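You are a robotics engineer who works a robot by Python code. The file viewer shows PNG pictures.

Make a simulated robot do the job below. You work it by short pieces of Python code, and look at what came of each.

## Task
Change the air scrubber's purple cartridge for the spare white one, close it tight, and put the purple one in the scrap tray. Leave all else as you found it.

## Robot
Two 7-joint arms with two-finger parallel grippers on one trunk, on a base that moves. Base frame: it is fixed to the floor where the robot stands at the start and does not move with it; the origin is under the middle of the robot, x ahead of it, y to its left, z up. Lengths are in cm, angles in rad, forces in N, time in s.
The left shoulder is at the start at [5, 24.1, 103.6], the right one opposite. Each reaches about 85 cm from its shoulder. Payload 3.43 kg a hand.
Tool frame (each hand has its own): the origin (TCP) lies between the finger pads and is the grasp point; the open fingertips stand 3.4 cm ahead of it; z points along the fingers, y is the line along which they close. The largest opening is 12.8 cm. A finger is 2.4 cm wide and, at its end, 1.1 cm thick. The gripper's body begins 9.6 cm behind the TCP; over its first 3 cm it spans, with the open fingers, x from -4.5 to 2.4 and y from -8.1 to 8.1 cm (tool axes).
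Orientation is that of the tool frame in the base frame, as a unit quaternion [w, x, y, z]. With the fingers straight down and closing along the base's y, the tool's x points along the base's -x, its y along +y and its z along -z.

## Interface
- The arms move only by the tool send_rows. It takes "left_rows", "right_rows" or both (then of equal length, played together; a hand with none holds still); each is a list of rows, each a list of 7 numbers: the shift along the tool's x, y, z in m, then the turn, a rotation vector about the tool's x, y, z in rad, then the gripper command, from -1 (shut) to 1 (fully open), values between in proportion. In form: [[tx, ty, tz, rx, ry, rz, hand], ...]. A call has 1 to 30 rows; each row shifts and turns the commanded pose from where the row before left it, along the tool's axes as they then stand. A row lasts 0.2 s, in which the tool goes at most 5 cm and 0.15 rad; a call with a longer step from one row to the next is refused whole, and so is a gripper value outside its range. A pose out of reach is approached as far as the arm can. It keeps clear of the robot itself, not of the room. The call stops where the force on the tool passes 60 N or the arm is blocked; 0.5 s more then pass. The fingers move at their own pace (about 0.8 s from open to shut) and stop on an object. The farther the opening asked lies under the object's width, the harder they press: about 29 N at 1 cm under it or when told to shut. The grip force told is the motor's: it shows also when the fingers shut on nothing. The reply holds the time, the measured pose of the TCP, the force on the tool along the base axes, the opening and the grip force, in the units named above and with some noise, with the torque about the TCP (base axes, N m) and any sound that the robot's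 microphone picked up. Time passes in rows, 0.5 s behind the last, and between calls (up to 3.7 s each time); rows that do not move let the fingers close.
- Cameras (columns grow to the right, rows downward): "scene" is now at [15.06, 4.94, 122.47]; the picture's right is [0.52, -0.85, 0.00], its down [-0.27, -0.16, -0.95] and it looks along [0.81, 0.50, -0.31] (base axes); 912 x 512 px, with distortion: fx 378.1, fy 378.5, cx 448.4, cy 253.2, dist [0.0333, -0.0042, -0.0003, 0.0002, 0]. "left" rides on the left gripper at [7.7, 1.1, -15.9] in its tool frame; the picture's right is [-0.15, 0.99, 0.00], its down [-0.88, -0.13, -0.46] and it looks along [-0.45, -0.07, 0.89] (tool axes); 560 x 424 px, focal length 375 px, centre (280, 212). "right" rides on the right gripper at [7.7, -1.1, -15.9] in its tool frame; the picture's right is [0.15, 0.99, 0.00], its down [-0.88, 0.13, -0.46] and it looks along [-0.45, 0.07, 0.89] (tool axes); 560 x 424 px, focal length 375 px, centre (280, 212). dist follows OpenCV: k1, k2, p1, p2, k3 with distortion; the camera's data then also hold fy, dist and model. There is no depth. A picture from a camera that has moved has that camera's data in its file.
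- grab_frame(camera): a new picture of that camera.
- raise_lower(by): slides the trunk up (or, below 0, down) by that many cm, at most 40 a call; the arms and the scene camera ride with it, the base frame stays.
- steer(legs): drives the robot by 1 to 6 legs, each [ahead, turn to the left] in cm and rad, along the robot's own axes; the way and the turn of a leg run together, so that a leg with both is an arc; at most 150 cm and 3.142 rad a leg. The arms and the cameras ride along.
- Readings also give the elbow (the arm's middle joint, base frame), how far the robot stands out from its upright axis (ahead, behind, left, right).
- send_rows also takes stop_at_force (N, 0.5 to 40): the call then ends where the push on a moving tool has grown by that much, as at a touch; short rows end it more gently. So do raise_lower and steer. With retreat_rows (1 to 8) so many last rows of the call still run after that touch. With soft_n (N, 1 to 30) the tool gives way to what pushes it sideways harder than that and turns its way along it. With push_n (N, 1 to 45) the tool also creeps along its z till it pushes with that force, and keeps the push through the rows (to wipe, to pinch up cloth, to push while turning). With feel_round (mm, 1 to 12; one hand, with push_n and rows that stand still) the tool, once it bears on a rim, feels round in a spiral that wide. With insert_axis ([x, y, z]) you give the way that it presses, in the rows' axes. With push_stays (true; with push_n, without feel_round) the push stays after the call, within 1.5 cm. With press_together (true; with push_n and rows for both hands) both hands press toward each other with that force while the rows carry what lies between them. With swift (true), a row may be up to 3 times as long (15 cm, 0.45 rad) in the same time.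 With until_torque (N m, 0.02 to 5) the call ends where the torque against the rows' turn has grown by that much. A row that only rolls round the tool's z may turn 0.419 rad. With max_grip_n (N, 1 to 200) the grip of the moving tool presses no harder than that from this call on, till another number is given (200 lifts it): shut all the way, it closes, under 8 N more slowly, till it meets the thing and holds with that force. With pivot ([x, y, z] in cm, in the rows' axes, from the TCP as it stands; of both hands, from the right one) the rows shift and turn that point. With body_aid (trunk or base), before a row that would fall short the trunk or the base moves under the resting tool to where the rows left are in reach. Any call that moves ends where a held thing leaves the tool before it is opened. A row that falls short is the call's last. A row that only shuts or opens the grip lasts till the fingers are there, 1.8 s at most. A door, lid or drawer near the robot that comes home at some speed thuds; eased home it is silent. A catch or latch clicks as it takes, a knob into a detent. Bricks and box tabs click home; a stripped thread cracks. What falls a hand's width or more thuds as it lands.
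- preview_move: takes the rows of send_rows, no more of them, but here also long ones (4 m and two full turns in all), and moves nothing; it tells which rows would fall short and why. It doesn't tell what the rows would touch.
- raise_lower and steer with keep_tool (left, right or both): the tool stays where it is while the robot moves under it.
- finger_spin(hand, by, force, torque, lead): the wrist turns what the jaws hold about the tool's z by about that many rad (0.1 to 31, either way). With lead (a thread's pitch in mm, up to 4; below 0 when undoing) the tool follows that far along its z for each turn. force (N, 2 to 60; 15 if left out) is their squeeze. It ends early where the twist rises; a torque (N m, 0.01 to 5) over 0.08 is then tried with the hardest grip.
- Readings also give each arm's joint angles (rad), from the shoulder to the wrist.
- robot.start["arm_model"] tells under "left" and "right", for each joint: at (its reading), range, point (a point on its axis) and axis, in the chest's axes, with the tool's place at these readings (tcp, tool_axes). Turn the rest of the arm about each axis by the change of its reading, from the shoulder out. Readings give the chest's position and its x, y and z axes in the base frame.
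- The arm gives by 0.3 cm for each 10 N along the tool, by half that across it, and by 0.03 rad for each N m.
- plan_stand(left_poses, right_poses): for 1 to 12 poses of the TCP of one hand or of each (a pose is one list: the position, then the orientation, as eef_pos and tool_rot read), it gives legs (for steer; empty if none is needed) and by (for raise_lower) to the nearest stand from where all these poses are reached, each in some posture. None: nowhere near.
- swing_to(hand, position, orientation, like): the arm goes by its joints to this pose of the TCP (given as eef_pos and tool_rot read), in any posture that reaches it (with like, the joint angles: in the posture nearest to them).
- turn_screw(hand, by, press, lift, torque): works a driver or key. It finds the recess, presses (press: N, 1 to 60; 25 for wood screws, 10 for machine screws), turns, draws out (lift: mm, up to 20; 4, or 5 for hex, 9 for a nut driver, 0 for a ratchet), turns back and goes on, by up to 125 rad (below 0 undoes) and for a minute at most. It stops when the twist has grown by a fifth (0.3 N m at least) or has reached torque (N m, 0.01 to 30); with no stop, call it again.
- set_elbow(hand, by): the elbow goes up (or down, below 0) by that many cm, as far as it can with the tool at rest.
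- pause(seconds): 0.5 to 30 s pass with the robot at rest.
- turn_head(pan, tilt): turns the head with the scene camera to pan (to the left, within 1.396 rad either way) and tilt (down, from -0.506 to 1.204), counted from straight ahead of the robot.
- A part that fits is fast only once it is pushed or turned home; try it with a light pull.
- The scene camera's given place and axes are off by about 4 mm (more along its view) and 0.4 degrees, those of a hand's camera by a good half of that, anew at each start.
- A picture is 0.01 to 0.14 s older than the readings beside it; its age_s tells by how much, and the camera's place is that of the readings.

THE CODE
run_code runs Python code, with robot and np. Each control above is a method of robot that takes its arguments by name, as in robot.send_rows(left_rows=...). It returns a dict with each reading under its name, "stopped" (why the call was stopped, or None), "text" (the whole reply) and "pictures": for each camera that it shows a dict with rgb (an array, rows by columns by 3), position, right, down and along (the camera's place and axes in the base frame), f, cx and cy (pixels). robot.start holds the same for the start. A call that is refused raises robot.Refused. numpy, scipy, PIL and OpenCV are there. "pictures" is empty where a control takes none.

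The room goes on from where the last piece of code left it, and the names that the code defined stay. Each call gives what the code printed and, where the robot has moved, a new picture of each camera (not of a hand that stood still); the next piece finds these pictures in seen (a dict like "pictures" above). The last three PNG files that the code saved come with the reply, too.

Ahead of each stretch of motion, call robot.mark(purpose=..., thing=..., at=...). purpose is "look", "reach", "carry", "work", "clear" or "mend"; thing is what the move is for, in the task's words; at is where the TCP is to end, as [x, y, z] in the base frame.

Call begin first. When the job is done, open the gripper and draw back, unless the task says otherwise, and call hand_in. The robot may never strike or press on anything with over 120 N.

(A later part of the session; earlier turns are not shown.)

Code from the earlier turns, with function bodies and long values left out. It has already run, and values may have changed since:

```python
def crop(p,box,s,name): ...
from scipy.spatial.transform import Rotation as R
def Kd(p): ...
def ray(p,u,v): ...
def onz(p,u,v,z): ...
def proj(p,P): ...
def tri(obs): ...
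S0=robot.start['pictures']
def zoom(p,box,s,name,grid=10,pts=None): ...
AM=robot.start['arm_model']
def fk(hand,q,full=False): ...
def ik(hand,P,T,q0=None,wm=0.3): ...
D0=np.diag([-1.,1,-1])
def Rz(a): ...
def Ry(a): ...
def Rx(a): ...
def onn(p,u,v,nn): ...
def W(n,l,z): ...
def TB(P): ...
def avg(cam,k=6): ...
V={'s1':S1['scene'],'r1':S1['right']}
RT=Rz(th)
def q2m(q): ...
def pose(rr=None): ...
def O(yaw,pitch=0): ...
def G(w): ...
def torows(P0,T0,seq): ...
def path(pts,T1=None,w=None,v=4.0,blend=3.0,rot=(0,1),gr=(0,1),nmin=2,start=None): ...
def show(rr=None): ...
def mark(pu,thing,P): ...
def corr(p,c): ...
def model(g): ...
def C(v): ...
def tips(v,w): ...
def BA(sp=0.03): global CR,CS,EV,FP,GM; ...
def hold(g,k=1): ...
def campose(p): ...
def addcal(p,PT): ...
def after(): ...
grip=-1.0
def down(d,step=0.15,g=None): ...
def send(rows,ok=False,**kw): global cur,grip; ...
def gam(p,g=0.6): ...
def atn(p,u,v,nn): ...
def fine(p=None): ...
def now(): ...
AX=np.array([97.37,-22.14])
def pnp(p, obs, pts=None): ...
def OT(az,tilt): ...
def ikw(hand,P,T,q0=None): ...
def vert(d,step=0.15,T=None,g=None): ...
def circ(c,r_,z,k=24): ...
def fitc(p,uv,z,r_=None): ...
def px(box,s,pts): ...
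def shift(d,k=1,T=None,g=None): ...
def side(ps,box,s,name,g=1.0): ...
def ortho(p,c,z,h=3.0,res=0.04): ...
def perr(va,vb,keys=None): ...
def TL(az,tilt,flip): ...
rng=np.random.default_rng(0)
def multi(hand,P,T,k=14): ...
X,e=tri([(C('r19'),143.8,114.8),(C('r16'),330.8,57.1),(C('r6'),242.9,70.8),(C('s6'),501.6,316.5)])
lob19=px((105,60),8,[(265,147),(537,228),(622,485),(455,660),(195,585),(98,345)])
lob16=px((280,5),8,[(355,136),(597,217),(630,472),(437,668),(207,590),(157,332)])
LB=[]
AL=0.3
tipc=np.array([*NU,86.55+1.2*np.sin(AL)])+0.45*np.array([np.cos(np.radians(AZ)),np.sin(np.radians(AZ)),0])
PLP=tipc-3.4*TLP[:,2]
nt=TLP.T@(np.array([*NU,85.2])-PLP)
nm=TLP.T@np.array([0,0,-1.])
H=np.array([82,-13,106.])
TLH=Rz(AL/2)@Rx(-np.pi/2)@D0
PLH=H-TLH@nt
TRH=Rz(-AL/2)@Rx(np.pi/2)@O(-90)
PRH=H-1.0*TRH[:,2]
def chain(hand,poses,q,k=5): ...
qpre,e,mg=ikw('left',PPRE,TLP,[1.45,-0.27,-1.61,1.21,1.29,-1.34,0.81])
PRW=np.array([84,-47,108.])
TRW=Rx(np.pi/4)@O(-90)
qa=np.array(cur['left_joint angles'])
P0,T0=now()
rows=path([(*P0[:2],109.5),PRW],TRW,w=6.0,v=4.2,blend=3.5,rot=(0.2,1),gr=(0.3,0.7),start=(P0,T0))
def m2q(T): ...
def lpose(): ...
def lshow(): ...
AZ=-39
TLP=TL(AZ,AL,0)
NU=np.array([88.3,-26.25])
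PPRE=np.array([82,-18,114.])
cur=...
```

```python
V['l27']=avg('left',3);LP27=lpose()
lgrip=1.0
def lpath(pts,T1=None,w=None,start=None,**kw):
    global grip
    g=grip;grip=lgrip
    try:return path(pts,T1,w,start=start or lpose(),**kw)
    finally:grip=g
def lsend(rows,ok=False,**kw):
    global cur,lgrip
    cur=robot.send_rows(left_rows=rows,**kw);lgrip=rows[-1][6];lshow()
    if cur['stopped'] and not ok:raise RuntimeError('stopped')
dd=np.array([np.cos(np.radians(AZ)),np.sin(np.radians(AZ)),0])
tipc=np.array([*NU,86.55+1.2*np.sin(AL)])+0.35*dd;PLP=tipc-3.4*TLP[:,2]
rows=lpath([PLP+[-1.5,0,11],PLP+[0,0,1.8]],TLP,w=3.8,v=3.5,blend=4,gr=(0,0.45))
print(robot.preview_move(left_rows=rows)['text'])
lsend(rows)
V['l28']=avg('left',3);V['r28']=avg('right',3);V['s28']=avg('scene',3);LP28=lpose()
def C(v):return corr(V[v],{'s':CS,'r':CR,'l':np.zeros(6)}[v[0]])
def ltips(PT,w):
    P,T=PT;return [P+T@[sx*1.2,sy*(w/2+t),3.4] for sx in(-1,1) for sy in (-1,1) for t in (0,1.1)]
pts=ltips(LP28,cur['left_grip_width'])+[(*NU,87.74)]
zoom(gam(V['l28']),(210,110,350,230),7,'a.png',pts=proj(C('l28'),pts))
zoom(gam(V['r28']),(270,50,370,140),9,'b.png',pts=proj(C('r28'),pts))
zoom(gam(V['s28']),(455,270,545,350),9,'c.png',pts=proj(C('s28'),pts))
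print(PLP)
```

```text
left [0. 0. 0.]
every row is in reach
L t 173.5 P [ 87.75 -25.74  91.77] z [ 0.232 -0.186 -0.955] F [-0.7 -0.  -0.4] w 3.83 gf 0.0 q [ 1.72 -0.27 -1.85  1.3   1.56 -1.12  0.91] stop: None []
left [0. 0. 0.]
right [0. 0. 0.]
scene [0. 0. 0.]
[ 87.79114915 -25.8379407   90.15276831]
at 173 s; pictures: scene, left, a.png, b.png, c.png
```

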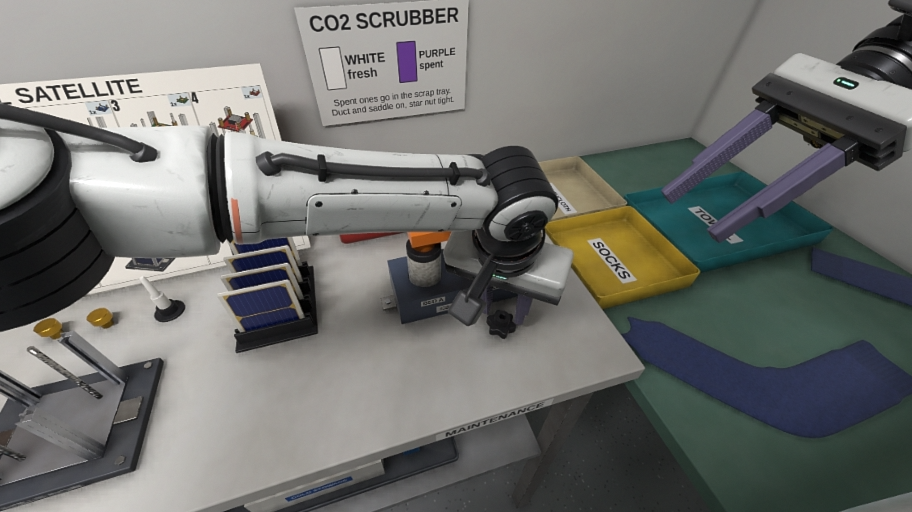

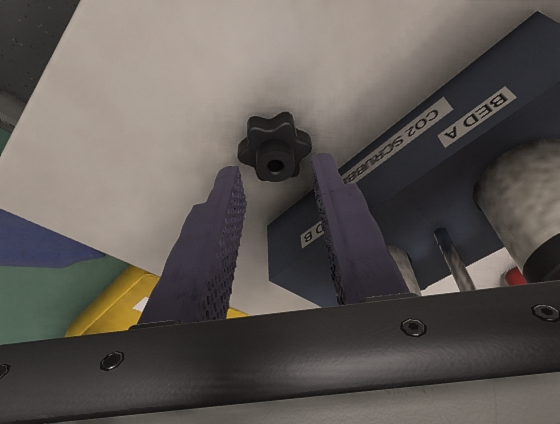

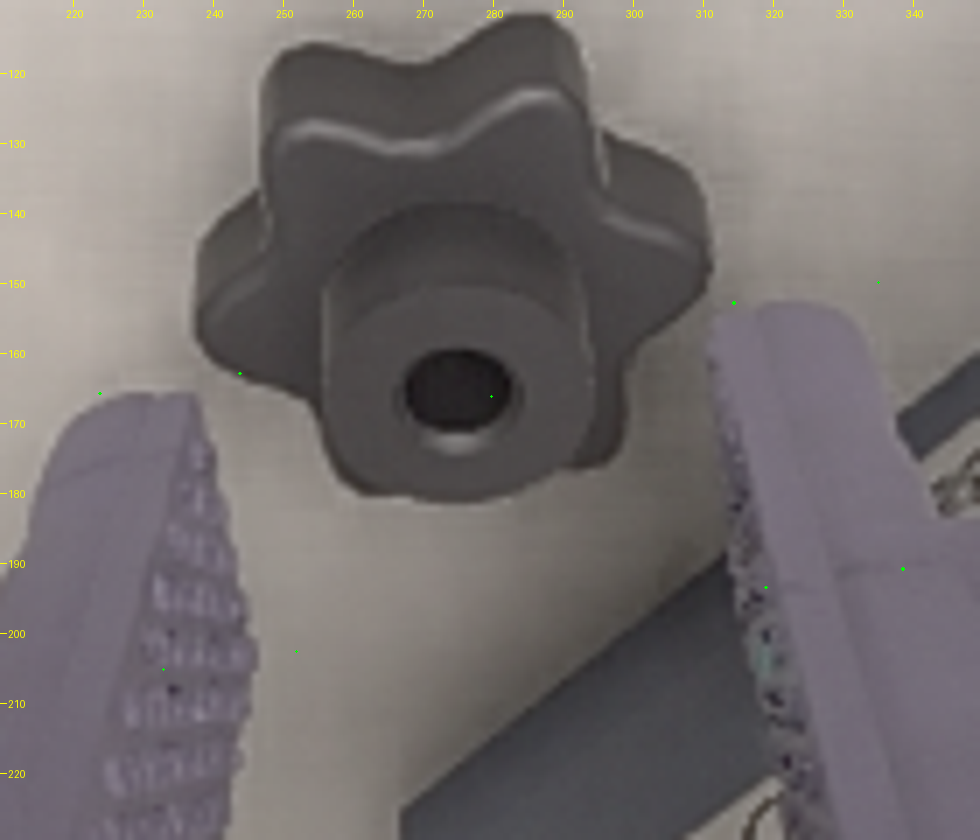

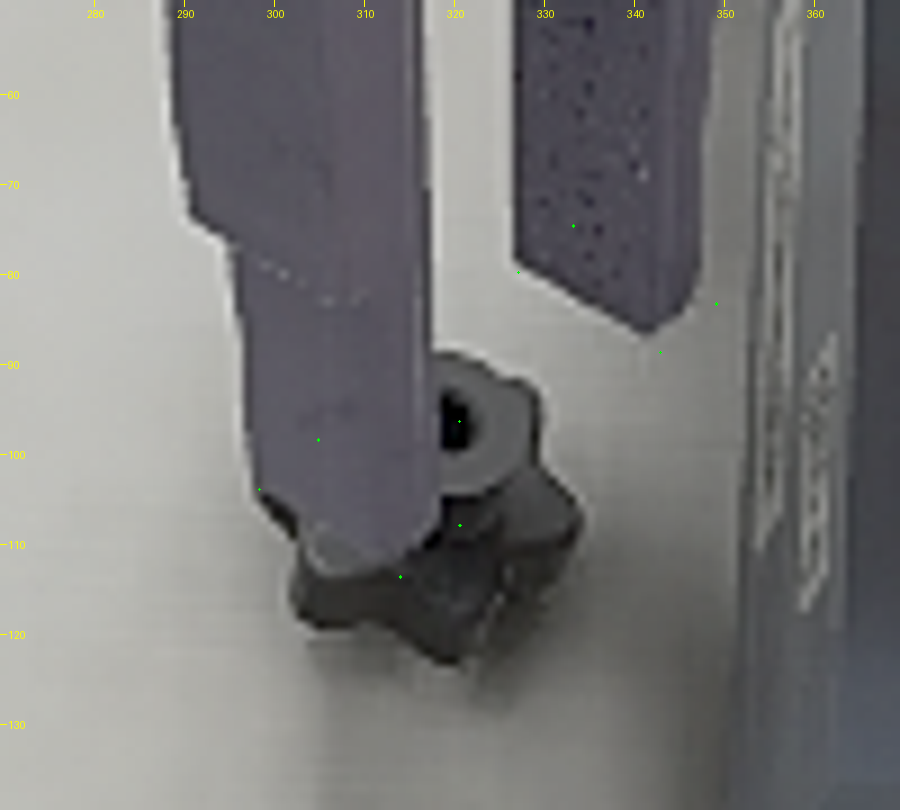

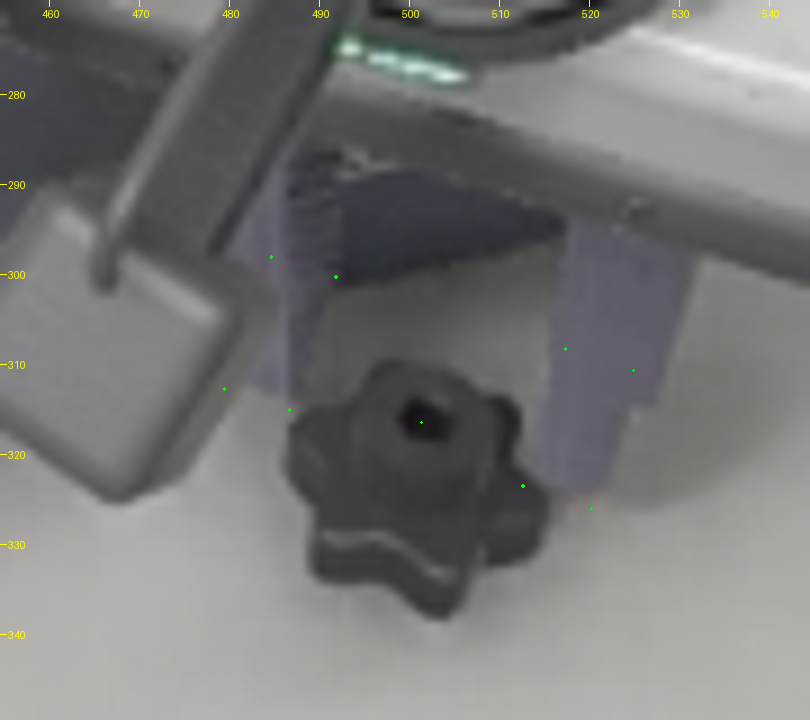

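```python
lsend(shift([0.05,-0.1,-1.85],6,T=lpose()[1],g=lgrip),ok=True,stop_at_force=3)
lsend(hold(-1))
V['l29']=avg('left',3);V['r29']=avg('right',3);V['s29']=avg('scene',3);LP29=lpose()
zoom(gam(V['l29']),(210,110,350,230),7,'a.png')
zoom(gam(V['r29']),(270,50,370,140),9,'b.png')
zoom(gam(V['s29']),(455,270,545,350),9,'c.png')
```

```text
L t 175.1 P [ 87.77 -25.97  90.02] z [ 0.232 -0.186 -0.955] F [ 0.4 -0.3 -0.3] w 3.83 gf 0.1 q [ 1.68 -0.28 -1.87  1.27  1.53 -1.1   0.92] stop: None []
L t 175.9 P [ 87.77 -25.97  90.03] z [ 0.232 -0.186 -0.955] F [ 0.6  0.2 -0.2] w 2.05 gf 29.6 q [ 1.68 -0.28 -1.87  1.27  1.53 -1.1   0.92] stop: None ['left_mean force: [-0.04, 0.02, 0.11]', 'right_mean force: [-0.03, -0.04, 0.28]']
left [0. 0. 0.]
right [0. 0. 0.]
scene [0. 0. 0.]
at 176 s; pictures: scene, left, a.png, b.png, c.png
```

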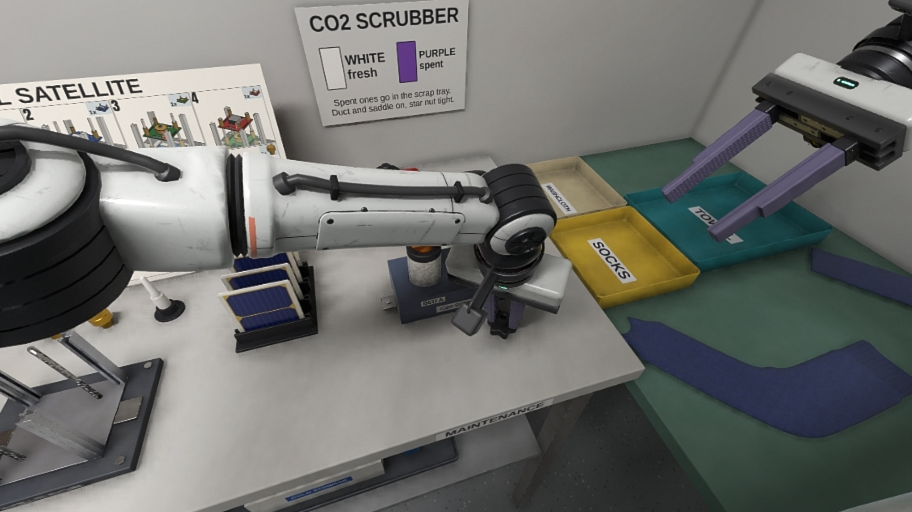

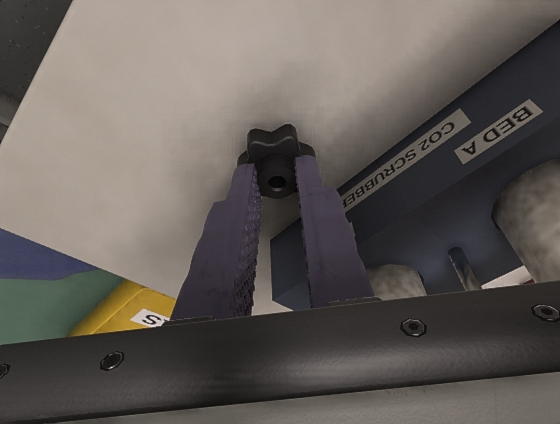

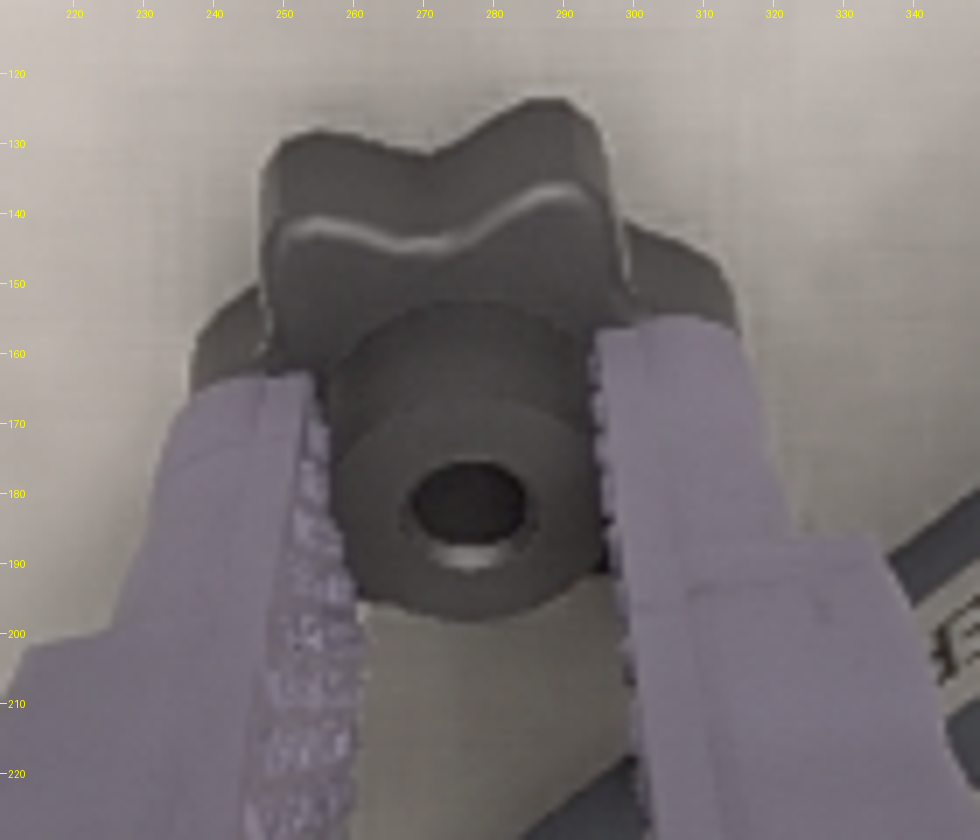

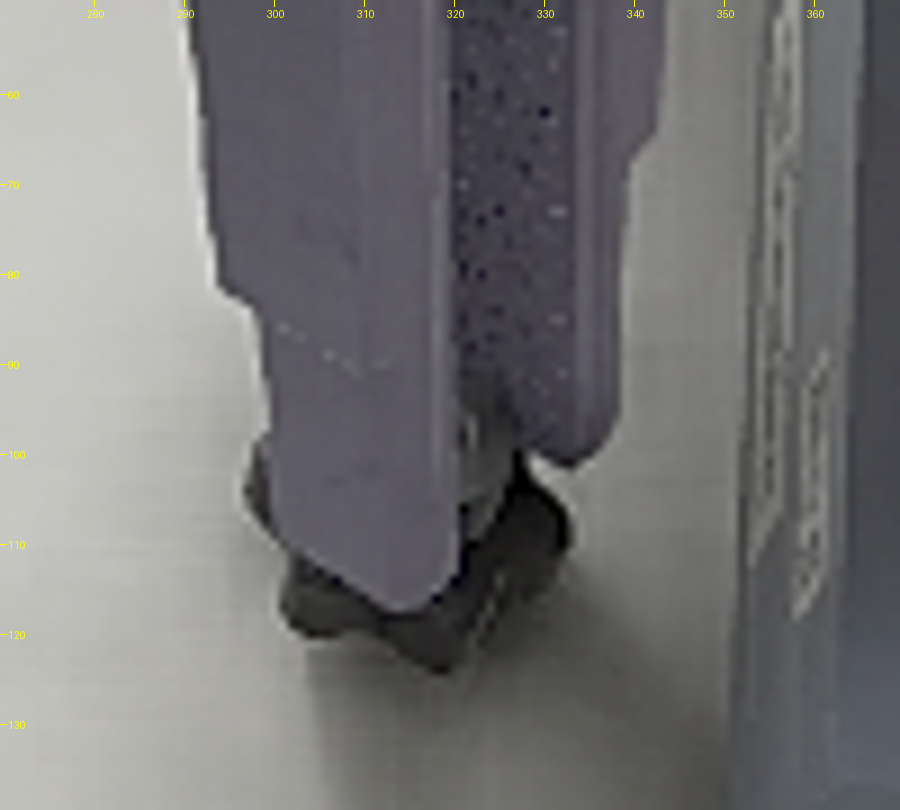

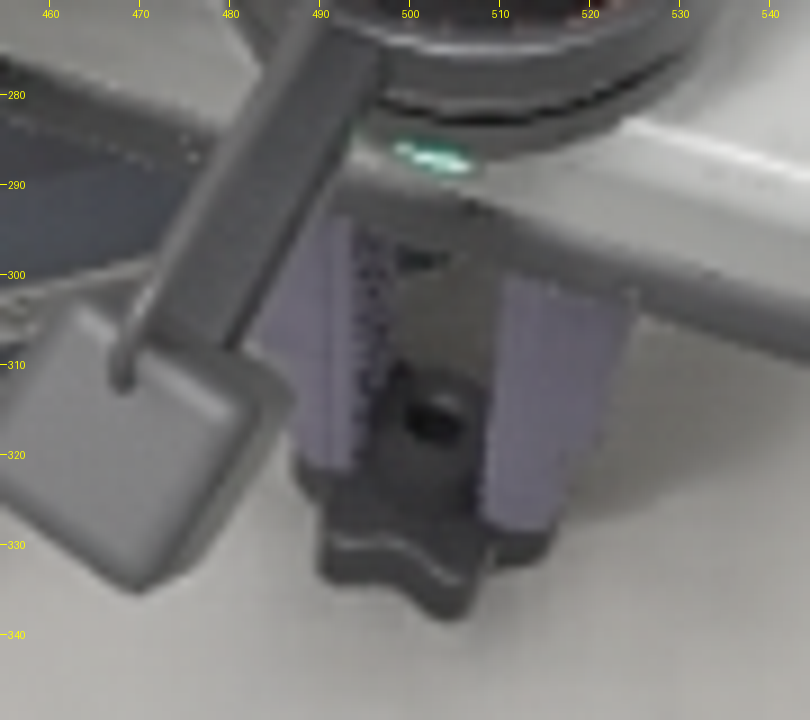

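```python
P0,T0=LP29
nt=T0.T@(np.array([*NU,85.15])-P0);nt[1]=0;nm=T0.T@np.array([0,0,-1.]);print(nt.round(2),nm.round(3))
H=np.array([82.5,-14,104.])
PLH=H-TLH@nt;PRH=H-1.25*TRH[:,2]
lr=lpath([P0+[-0.5,0,7],PLH+[0,-2,0.5],PLH],TLH,v=2.5,blend=4,rot=(0.2,0.97),nmin=20)
rr=path([PRH-4.0*TRH[:,2]],TRH,w=6.0,v=4,nmin=len(lr),start=now())
print(len(lr),len(rr))
def play(PT,rows):
    P,T=PT;out=[]
    for a in rows:
        P=P+T@np.array(a[:3])*100;T=T@R.from_rotvec(a[3:6]).as_matrix();out.append((P,T))
    return out
HB=np.array([(x,y,z) for x in(-4.5,2.4) for y in (-8.1,-4,0,4,8.1) for z in (-9.6,-12.6,-16)]+[(11,y,z) for y in(-3,3) for z in(-14,-20)]+[(0,0,3.4)])
BOX={'table':([76,-42,0],[134,60,85.2]),'scrub':([94.8,-30,85],[100,-14,101]),'base':([92.9,-32,85],[102,-12,90.3]),'rack':([94,0,85],[108,12,97])}
def clear(PT,rows):
    o={}
    for k,(lo,hi) in BOX.items():
        o[k]=round(min(np.linalg.norm(np.maximum(0,np.maximum(lo-(P+HB@T.T),(P+HB@T.T)-hi)),axis=1).min() for P,T in play(PT,rows)),1)
    return o
cl=clear(LP29,lr);cr=clear(now(),rr);print(cl,cr)
pv=robot.preview_move(left_rows=lr,right_rows=rr)['text'];print(pv)
if min(cl.values())>1 and min(cr.values())>1 and 'every row is in reach' in pv and len(lr)==len(rr):
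    mark('mend','star nut',PRH)
    cur=robot.send_rows(left_rows=lr,right_rows=rr);grip=rr[-1][6];after();lshow()
    V['l30']=avg('left',3);V['r30']=avg('right',3);V['s30']=avg('scene',3);LP30=lpose()
    side([V['l29'],V['l30']],(210,110,350,230),5,'a.png',0.6)
    Hn=LP30[0]+LP30[1]@nt;P,T=now();print('nut in right tool',(T.T@(Hn-P)).round(2),(T.T@LP30[1]@nm).round(3))
    zoom(gam(V['r30']),(210,100,360,230),7,'b.png',pts=proj(C('r30'),[Hn,P+T[:,2]*((Hn-P)@T[:,2])]))
    u,v=proj(C('s30'),Hn)[0].astype(int)
    zoom(gam(V['s30']),(u-60,v-50,u+60,v+50),8,'c.png',pts=proj(C('s30'),[Hn]))
```

```text
[0.88 0.   4.84] [0.297 0.    0.955]
20 20
{'table': np.float64(1.8), 'scrub': np.float64(0.9), 'base': np.float64(4.4), 'rack': np.float64(6.4)} {'table': np.float64(14.3), 'scrub': np.float64(6.5), 'base': np.float64(10.3), 'rack': np.float64(20.9)}
every row is in reach
at 176 s; pictures: scene
```

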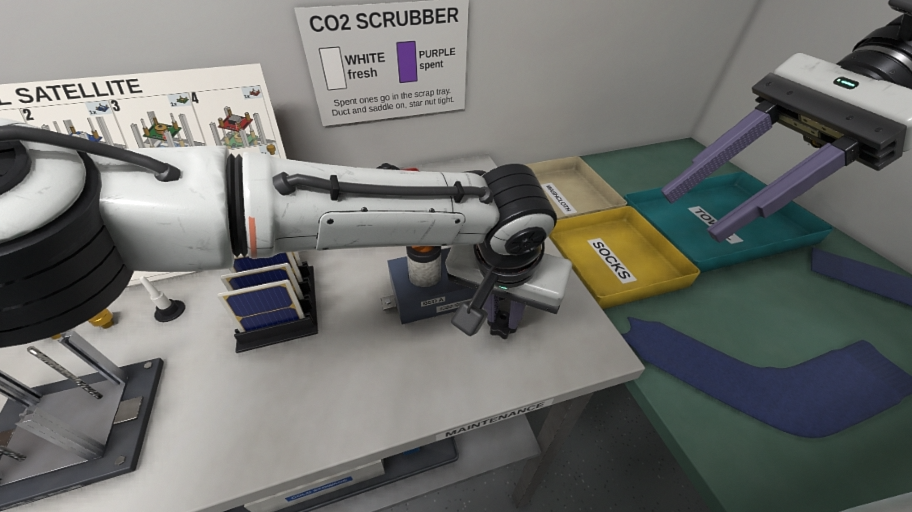

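```python
lr=lpath([P0+[-2.5,0,7],PLH+[0,-2,0.5],PLH],TLH,v=2.5,blend=4,rot=(0.2,0.97),nmin=20)
print(clear(LP29,lr),clear(LP29,lr[:1]),len(lr))
pv=robot.preview_move(left_rows=lr,right_rows=rr)['text'];print(pv)
assert 'every row is in reach' in pv
mark('mend','star nut',PRH)
cur=robot.send_rows(left_rows=lr,right_rows=rr);grip=rr[-1][6];after();lshow()
V['l30']=avg('left',3);V['r30']=avg('right',3);V['s30']=avg('scene',3);LP30=lpose()
side([V['l29'],V['l30']],(210,110,350,230),5,'a.png',0.6)
Hn=LP30[0]+LP30[1]@nt;P,T=now();print('nut in right tool',(T.T@(Hn-P)).round(2),(T.T@LP30[1]@nm).round(3))
zoom(gam(V['r30']),(210,100,360,230),7,'b.png',pts=proj(C('r30'),[Hn,P+T[:,2]*((Hn-P)@T[:,2])]))
u,v=proj(C('s30'),Hn)[0].astype(int)
zoom(gam(V['s30']),(u-60,v-50,u+60,v+50),8,'c.png',pts=proj(C('s30'),[Hn]))
```

```text
{'table': np.float64(1.8), 'scrub': np.float64(0.9), 'base': np.float64(4.4), 'rack': np.float64(6.7)} {'table': np.float64(1.8), 'scrub': np.float64(0.9), 'base': np.float64(4.4), 'rack': np.float64(17.3)} 20
every row is in reach
t 180.2 P [ 82.1  -19.13 103.85] yaw,tilt [-90.3  -8.2  89.9] F [-0.2 -0.2 -0.8] M [-0.01 -0.04 -0.03] w 6.07 gf 0.1 q [ 1.07  1.37 -1.52  2.08  0.09  0.72 -2.07] stop: None
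   > left joints allow a turn about the tool's z of: [3.665, -3.142]
   > right joints allow a turn about the tool's z of: [5.411, -1.047]
   fine [ 82.14 -18.98 103.93] [-90.2  -8.4  90. ]
L t 180.2 P [ 82.69  -9.15 104.01] z [ 0.146 -0.989 -0.005] F [ 0.5 -0.2 -0.6] w 2.01 gf 29.2 q [ 0.68  0.85 -1.03  2.12  2.24 -0.38  0.37] stop: None []
left [0. 0. 0.]
right [0. 0. 0.]
scene [0. 0. 0.]
nut in right tool [ 0.1  -0.33  5.  ] [-0.005 -0.008 -1.   ]
at 180 s; pictures: scene, right, left, a.png, b.png, c.png
```

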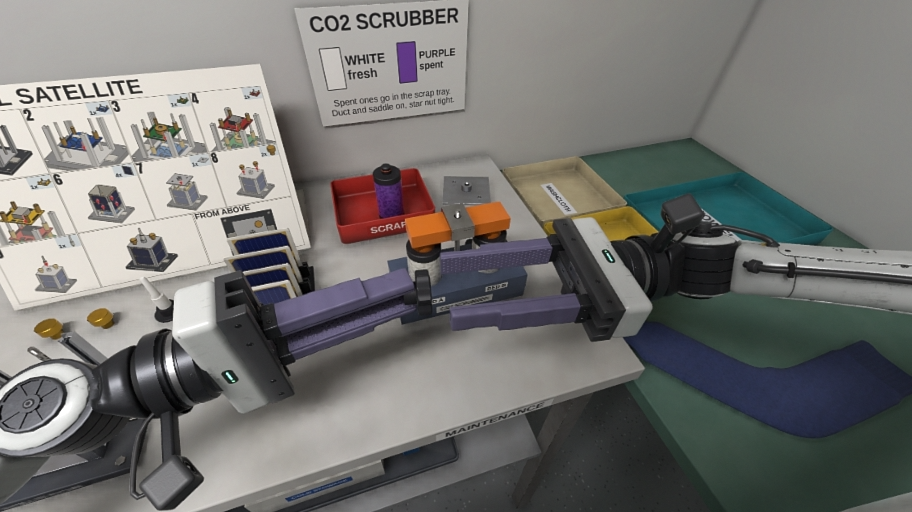

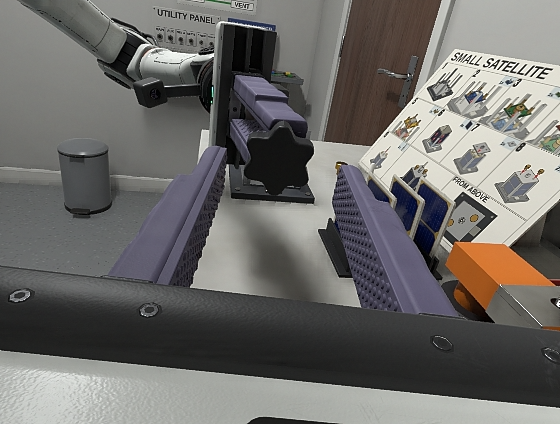

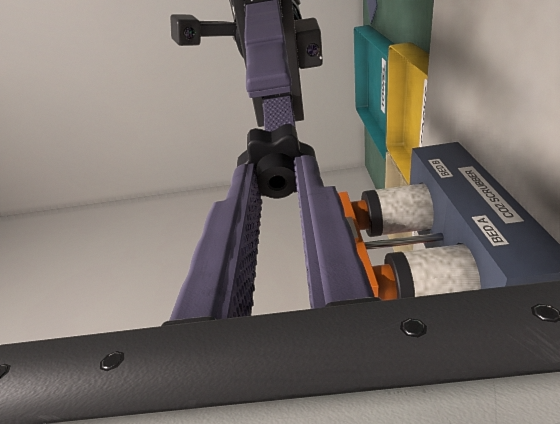

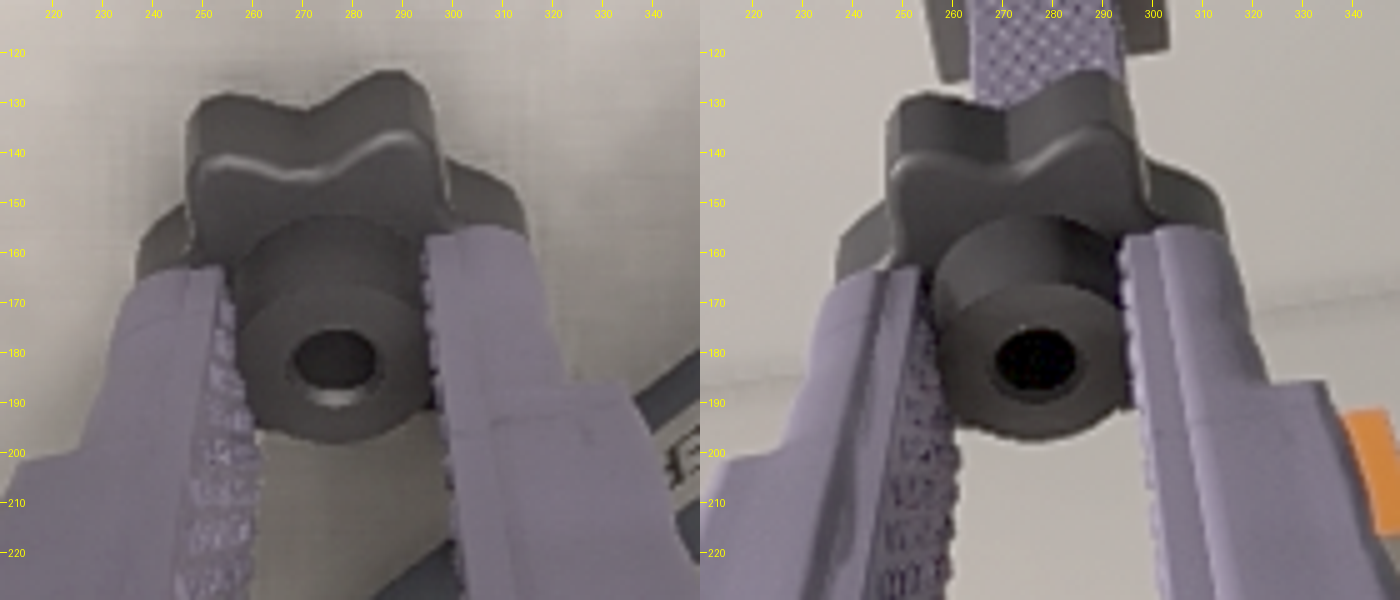

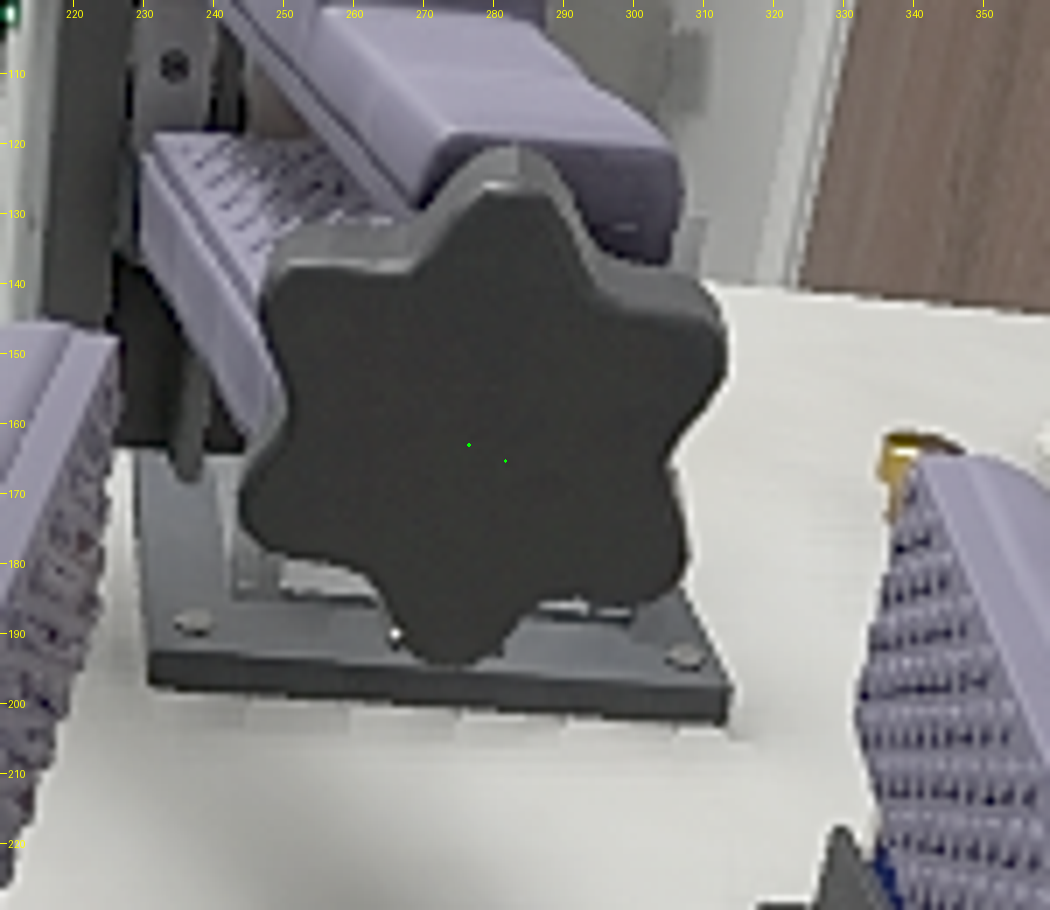

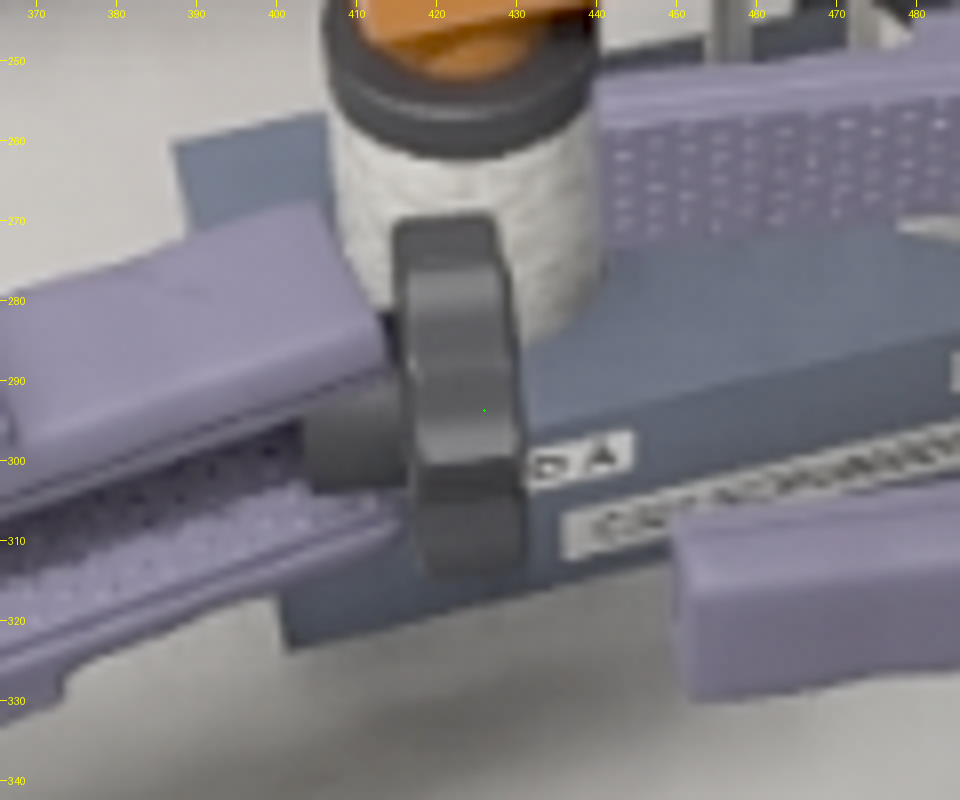

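```python
X,e=tri([(C('r30'),278.2,161.0),(C('s30'),429.3,291.3)]);P,T=fine(V['r30']);a=T.T@(X-P);print(X.round(2),e,a.round(2))
P3,T3=fine(V['r3']);ref=T3.T@(onz(C('r3'),280.9,188.1,GM['zn'])-P3);print('ref',ref.round(2))
d=a-ref;print(d.round(2))
k=6;wts=np.array([1,2,2.5,2.2,1.5,0.8]);wts/=wts.sum()
rows=[[*map(float,d*w/100),-0.006*w,0.004*w,0,G(6.0-0.8*(i+1)/k)] for i,w in enumerate(wts)]
send(rows)
V['r31']=avg('right',3);V['s31']=avg('scene',3)
side([V['r3'],V['r31']],(220,125,345,240),6,'a.png',0.6)
zoom(gam(V['s31']),(u-60,v-50,u+60,v+50),8,'c.png')
```

```text
[ 82.54 -14.4  104.24] [array([-0.,  0.]), array([-0., -0.])] [ 0.31 -0.27  4.59]
ref [ 0.11 -0.08  1.19]
[ 0.21 -0.19  3.41]
t 181.7 P [ 82.34 -15.77 104.07] yaw,tilt [-90.1  -8.9  90.6] F [-0.3 -0.2 -0.6] M [0.01 0.02 0.02] w 5.19 gf 0.0 q [ 1.06  1.29 -1.5   2.12  0.1   0.6  -2.09] stop: None
   > right joints allow a turn about the tool's z of: [5.585, -1.92]
   fine [ 82.34 -15.56 104.26] [-90.1  -8.7  90.5]
right [0. 0. 0.]
scene [0. 0. 0.]
at 182 s; pictures: scene, right, a.png, c.png
```

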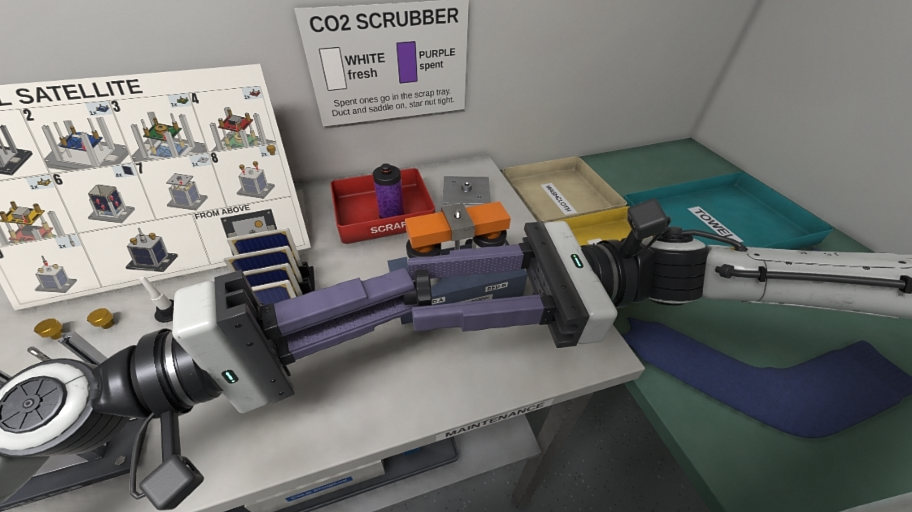

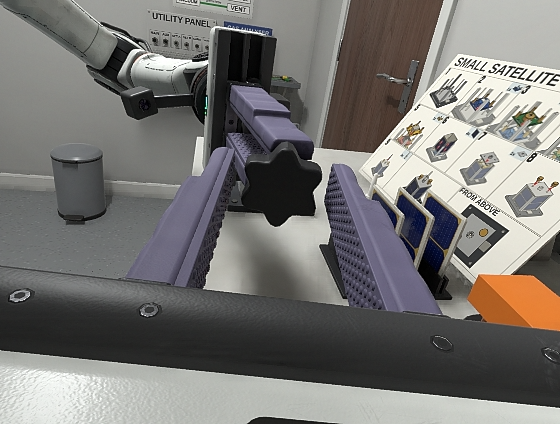

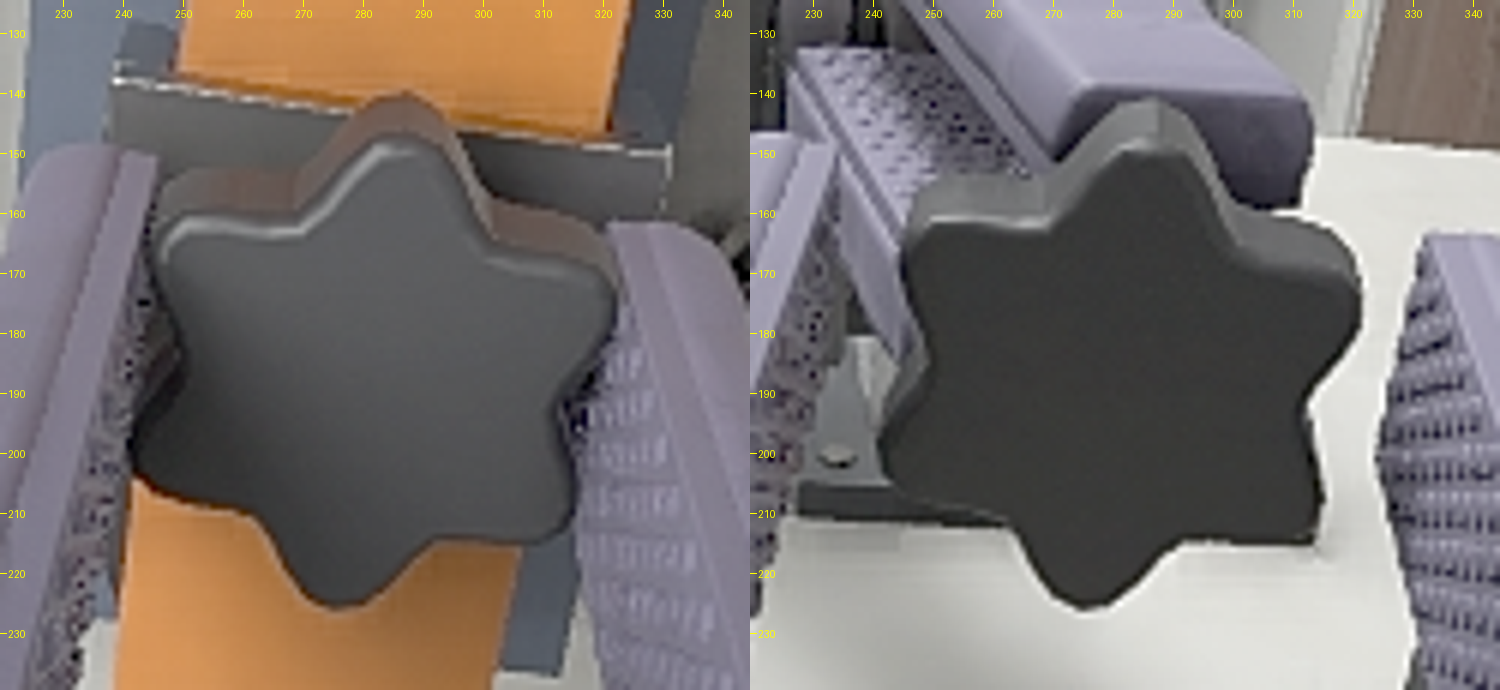

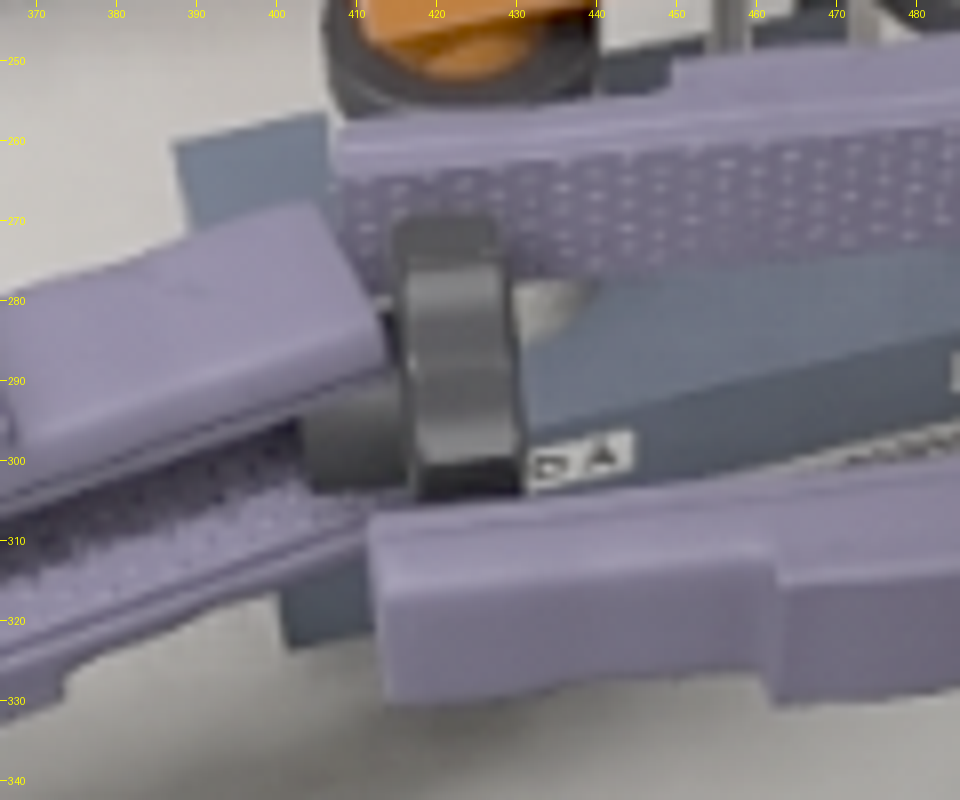

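```python
send(hold(-1))
assert 3.7<cur['right_grip_width']<4.1 and cur['right_grasp_force']>20
lsend(hold(G(4.0)))
after()
V['r32']=avg('right',3);V['s32']=avg('scene',3)
side([V['r3'],V['r32']],(220,125,345,240),6,'a.png',0.6)
zoom(gam(V['s32']),(u-60,v-50,u+60,v+50),8,'c.png')
PL,TLc=lpose();P0,T0=now()
YS=20
rr=path([P0-2.5*T0[:,2],(88,-22,110),(*AX,110),(*AX,105.6)],O(YS),v=2.2,blend=3,rot=(0.08,0.8),nmin=28,start=(P0,T0))
lr=lpath([PL-5*TLc[:,2],(77,8,111)],TLc,v=3,blend=3,nmin=12);lr+=hold(lgrip,len(rr)-len(lr))
print(len(rr),np.linalg.norm(np.array(rr)[:,3:6],axis=1).max(),clear((P0,T0),rr),clear((PL,TLc),lr))
print(robot.preview_move(left_rows=lr,right_rows=rr)['text'])
```

```text
t 182.5 P [ 82.34 -15.76 104.08] yaw,tilt [-90.1  -8.9  90.5] F [0.3 0.7 1.1] M [-0.   -0.02  0.02] w 3.86 gf 28.5 q [ 1.06  1.29 -1.5   2.12  0.1   0.6  -2.09] stop: None
   > left_mean force: [-0.15, -0.13, -0.46]
   > right_mean force: [-0.06, 0.16, -0.04]
   > right joints allow a turn about the tool's z of: [5.585, -1.92]
   fine [ 82.34 -15.55 104.27] [-90.1  -8.7  90.5]
L t 183.3 P [ 82.7   -9.17 104.03] z [ 0.148 -0.989 -0.004] F [-0.5  0.2  0.9] w 3.95 gf 0.0 q [ 0.68  0.84 -1.02  2.12  2.24 -0.38  0.36] stop: None ['left_mean force: [0.36, 0.28, -0.02]', 'right_mean force: [-0.2, -0.19, 0.15]']
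t 183.3 P [ 82.34 -15.76 104.07] yaw,tilt [-90.2  -8.8  90.5] F [0.3 0.1 0.3] M [ 0.03 -0.02  0.01] w 3.86 gf 29.2 q [ 1.06  1.29 -1.5   2.12  0.1   0.6  -2.09] stop: None
   > left_mean force: [0.36, 0.28, -0.02]
   > right_mean force: [-0.2, -0.19, 0.15]
   > left joints allow a turn about the tool's z of: [3.665, -3.142]
   fine [ 82.34 -15.55 104.26] [-90.1  -8.7  90.5]
right [0. 0. 0.]
scene [0. 0. 0.]
30 0.14302233471963016 {'table': np.float64(14.3), 'scrub': np.float64(1.2), 'base': np.float64(10.1), 'rack': np.float64(18.1)} {'table': np.float64(10.8), 'scrub': np.float64(12.2), 'base': np.float64(16.3), 'rack': np.float64(8.3)}
every row is in reach
at 183 s; pictures: scene, right, left, a.png, c.png
```

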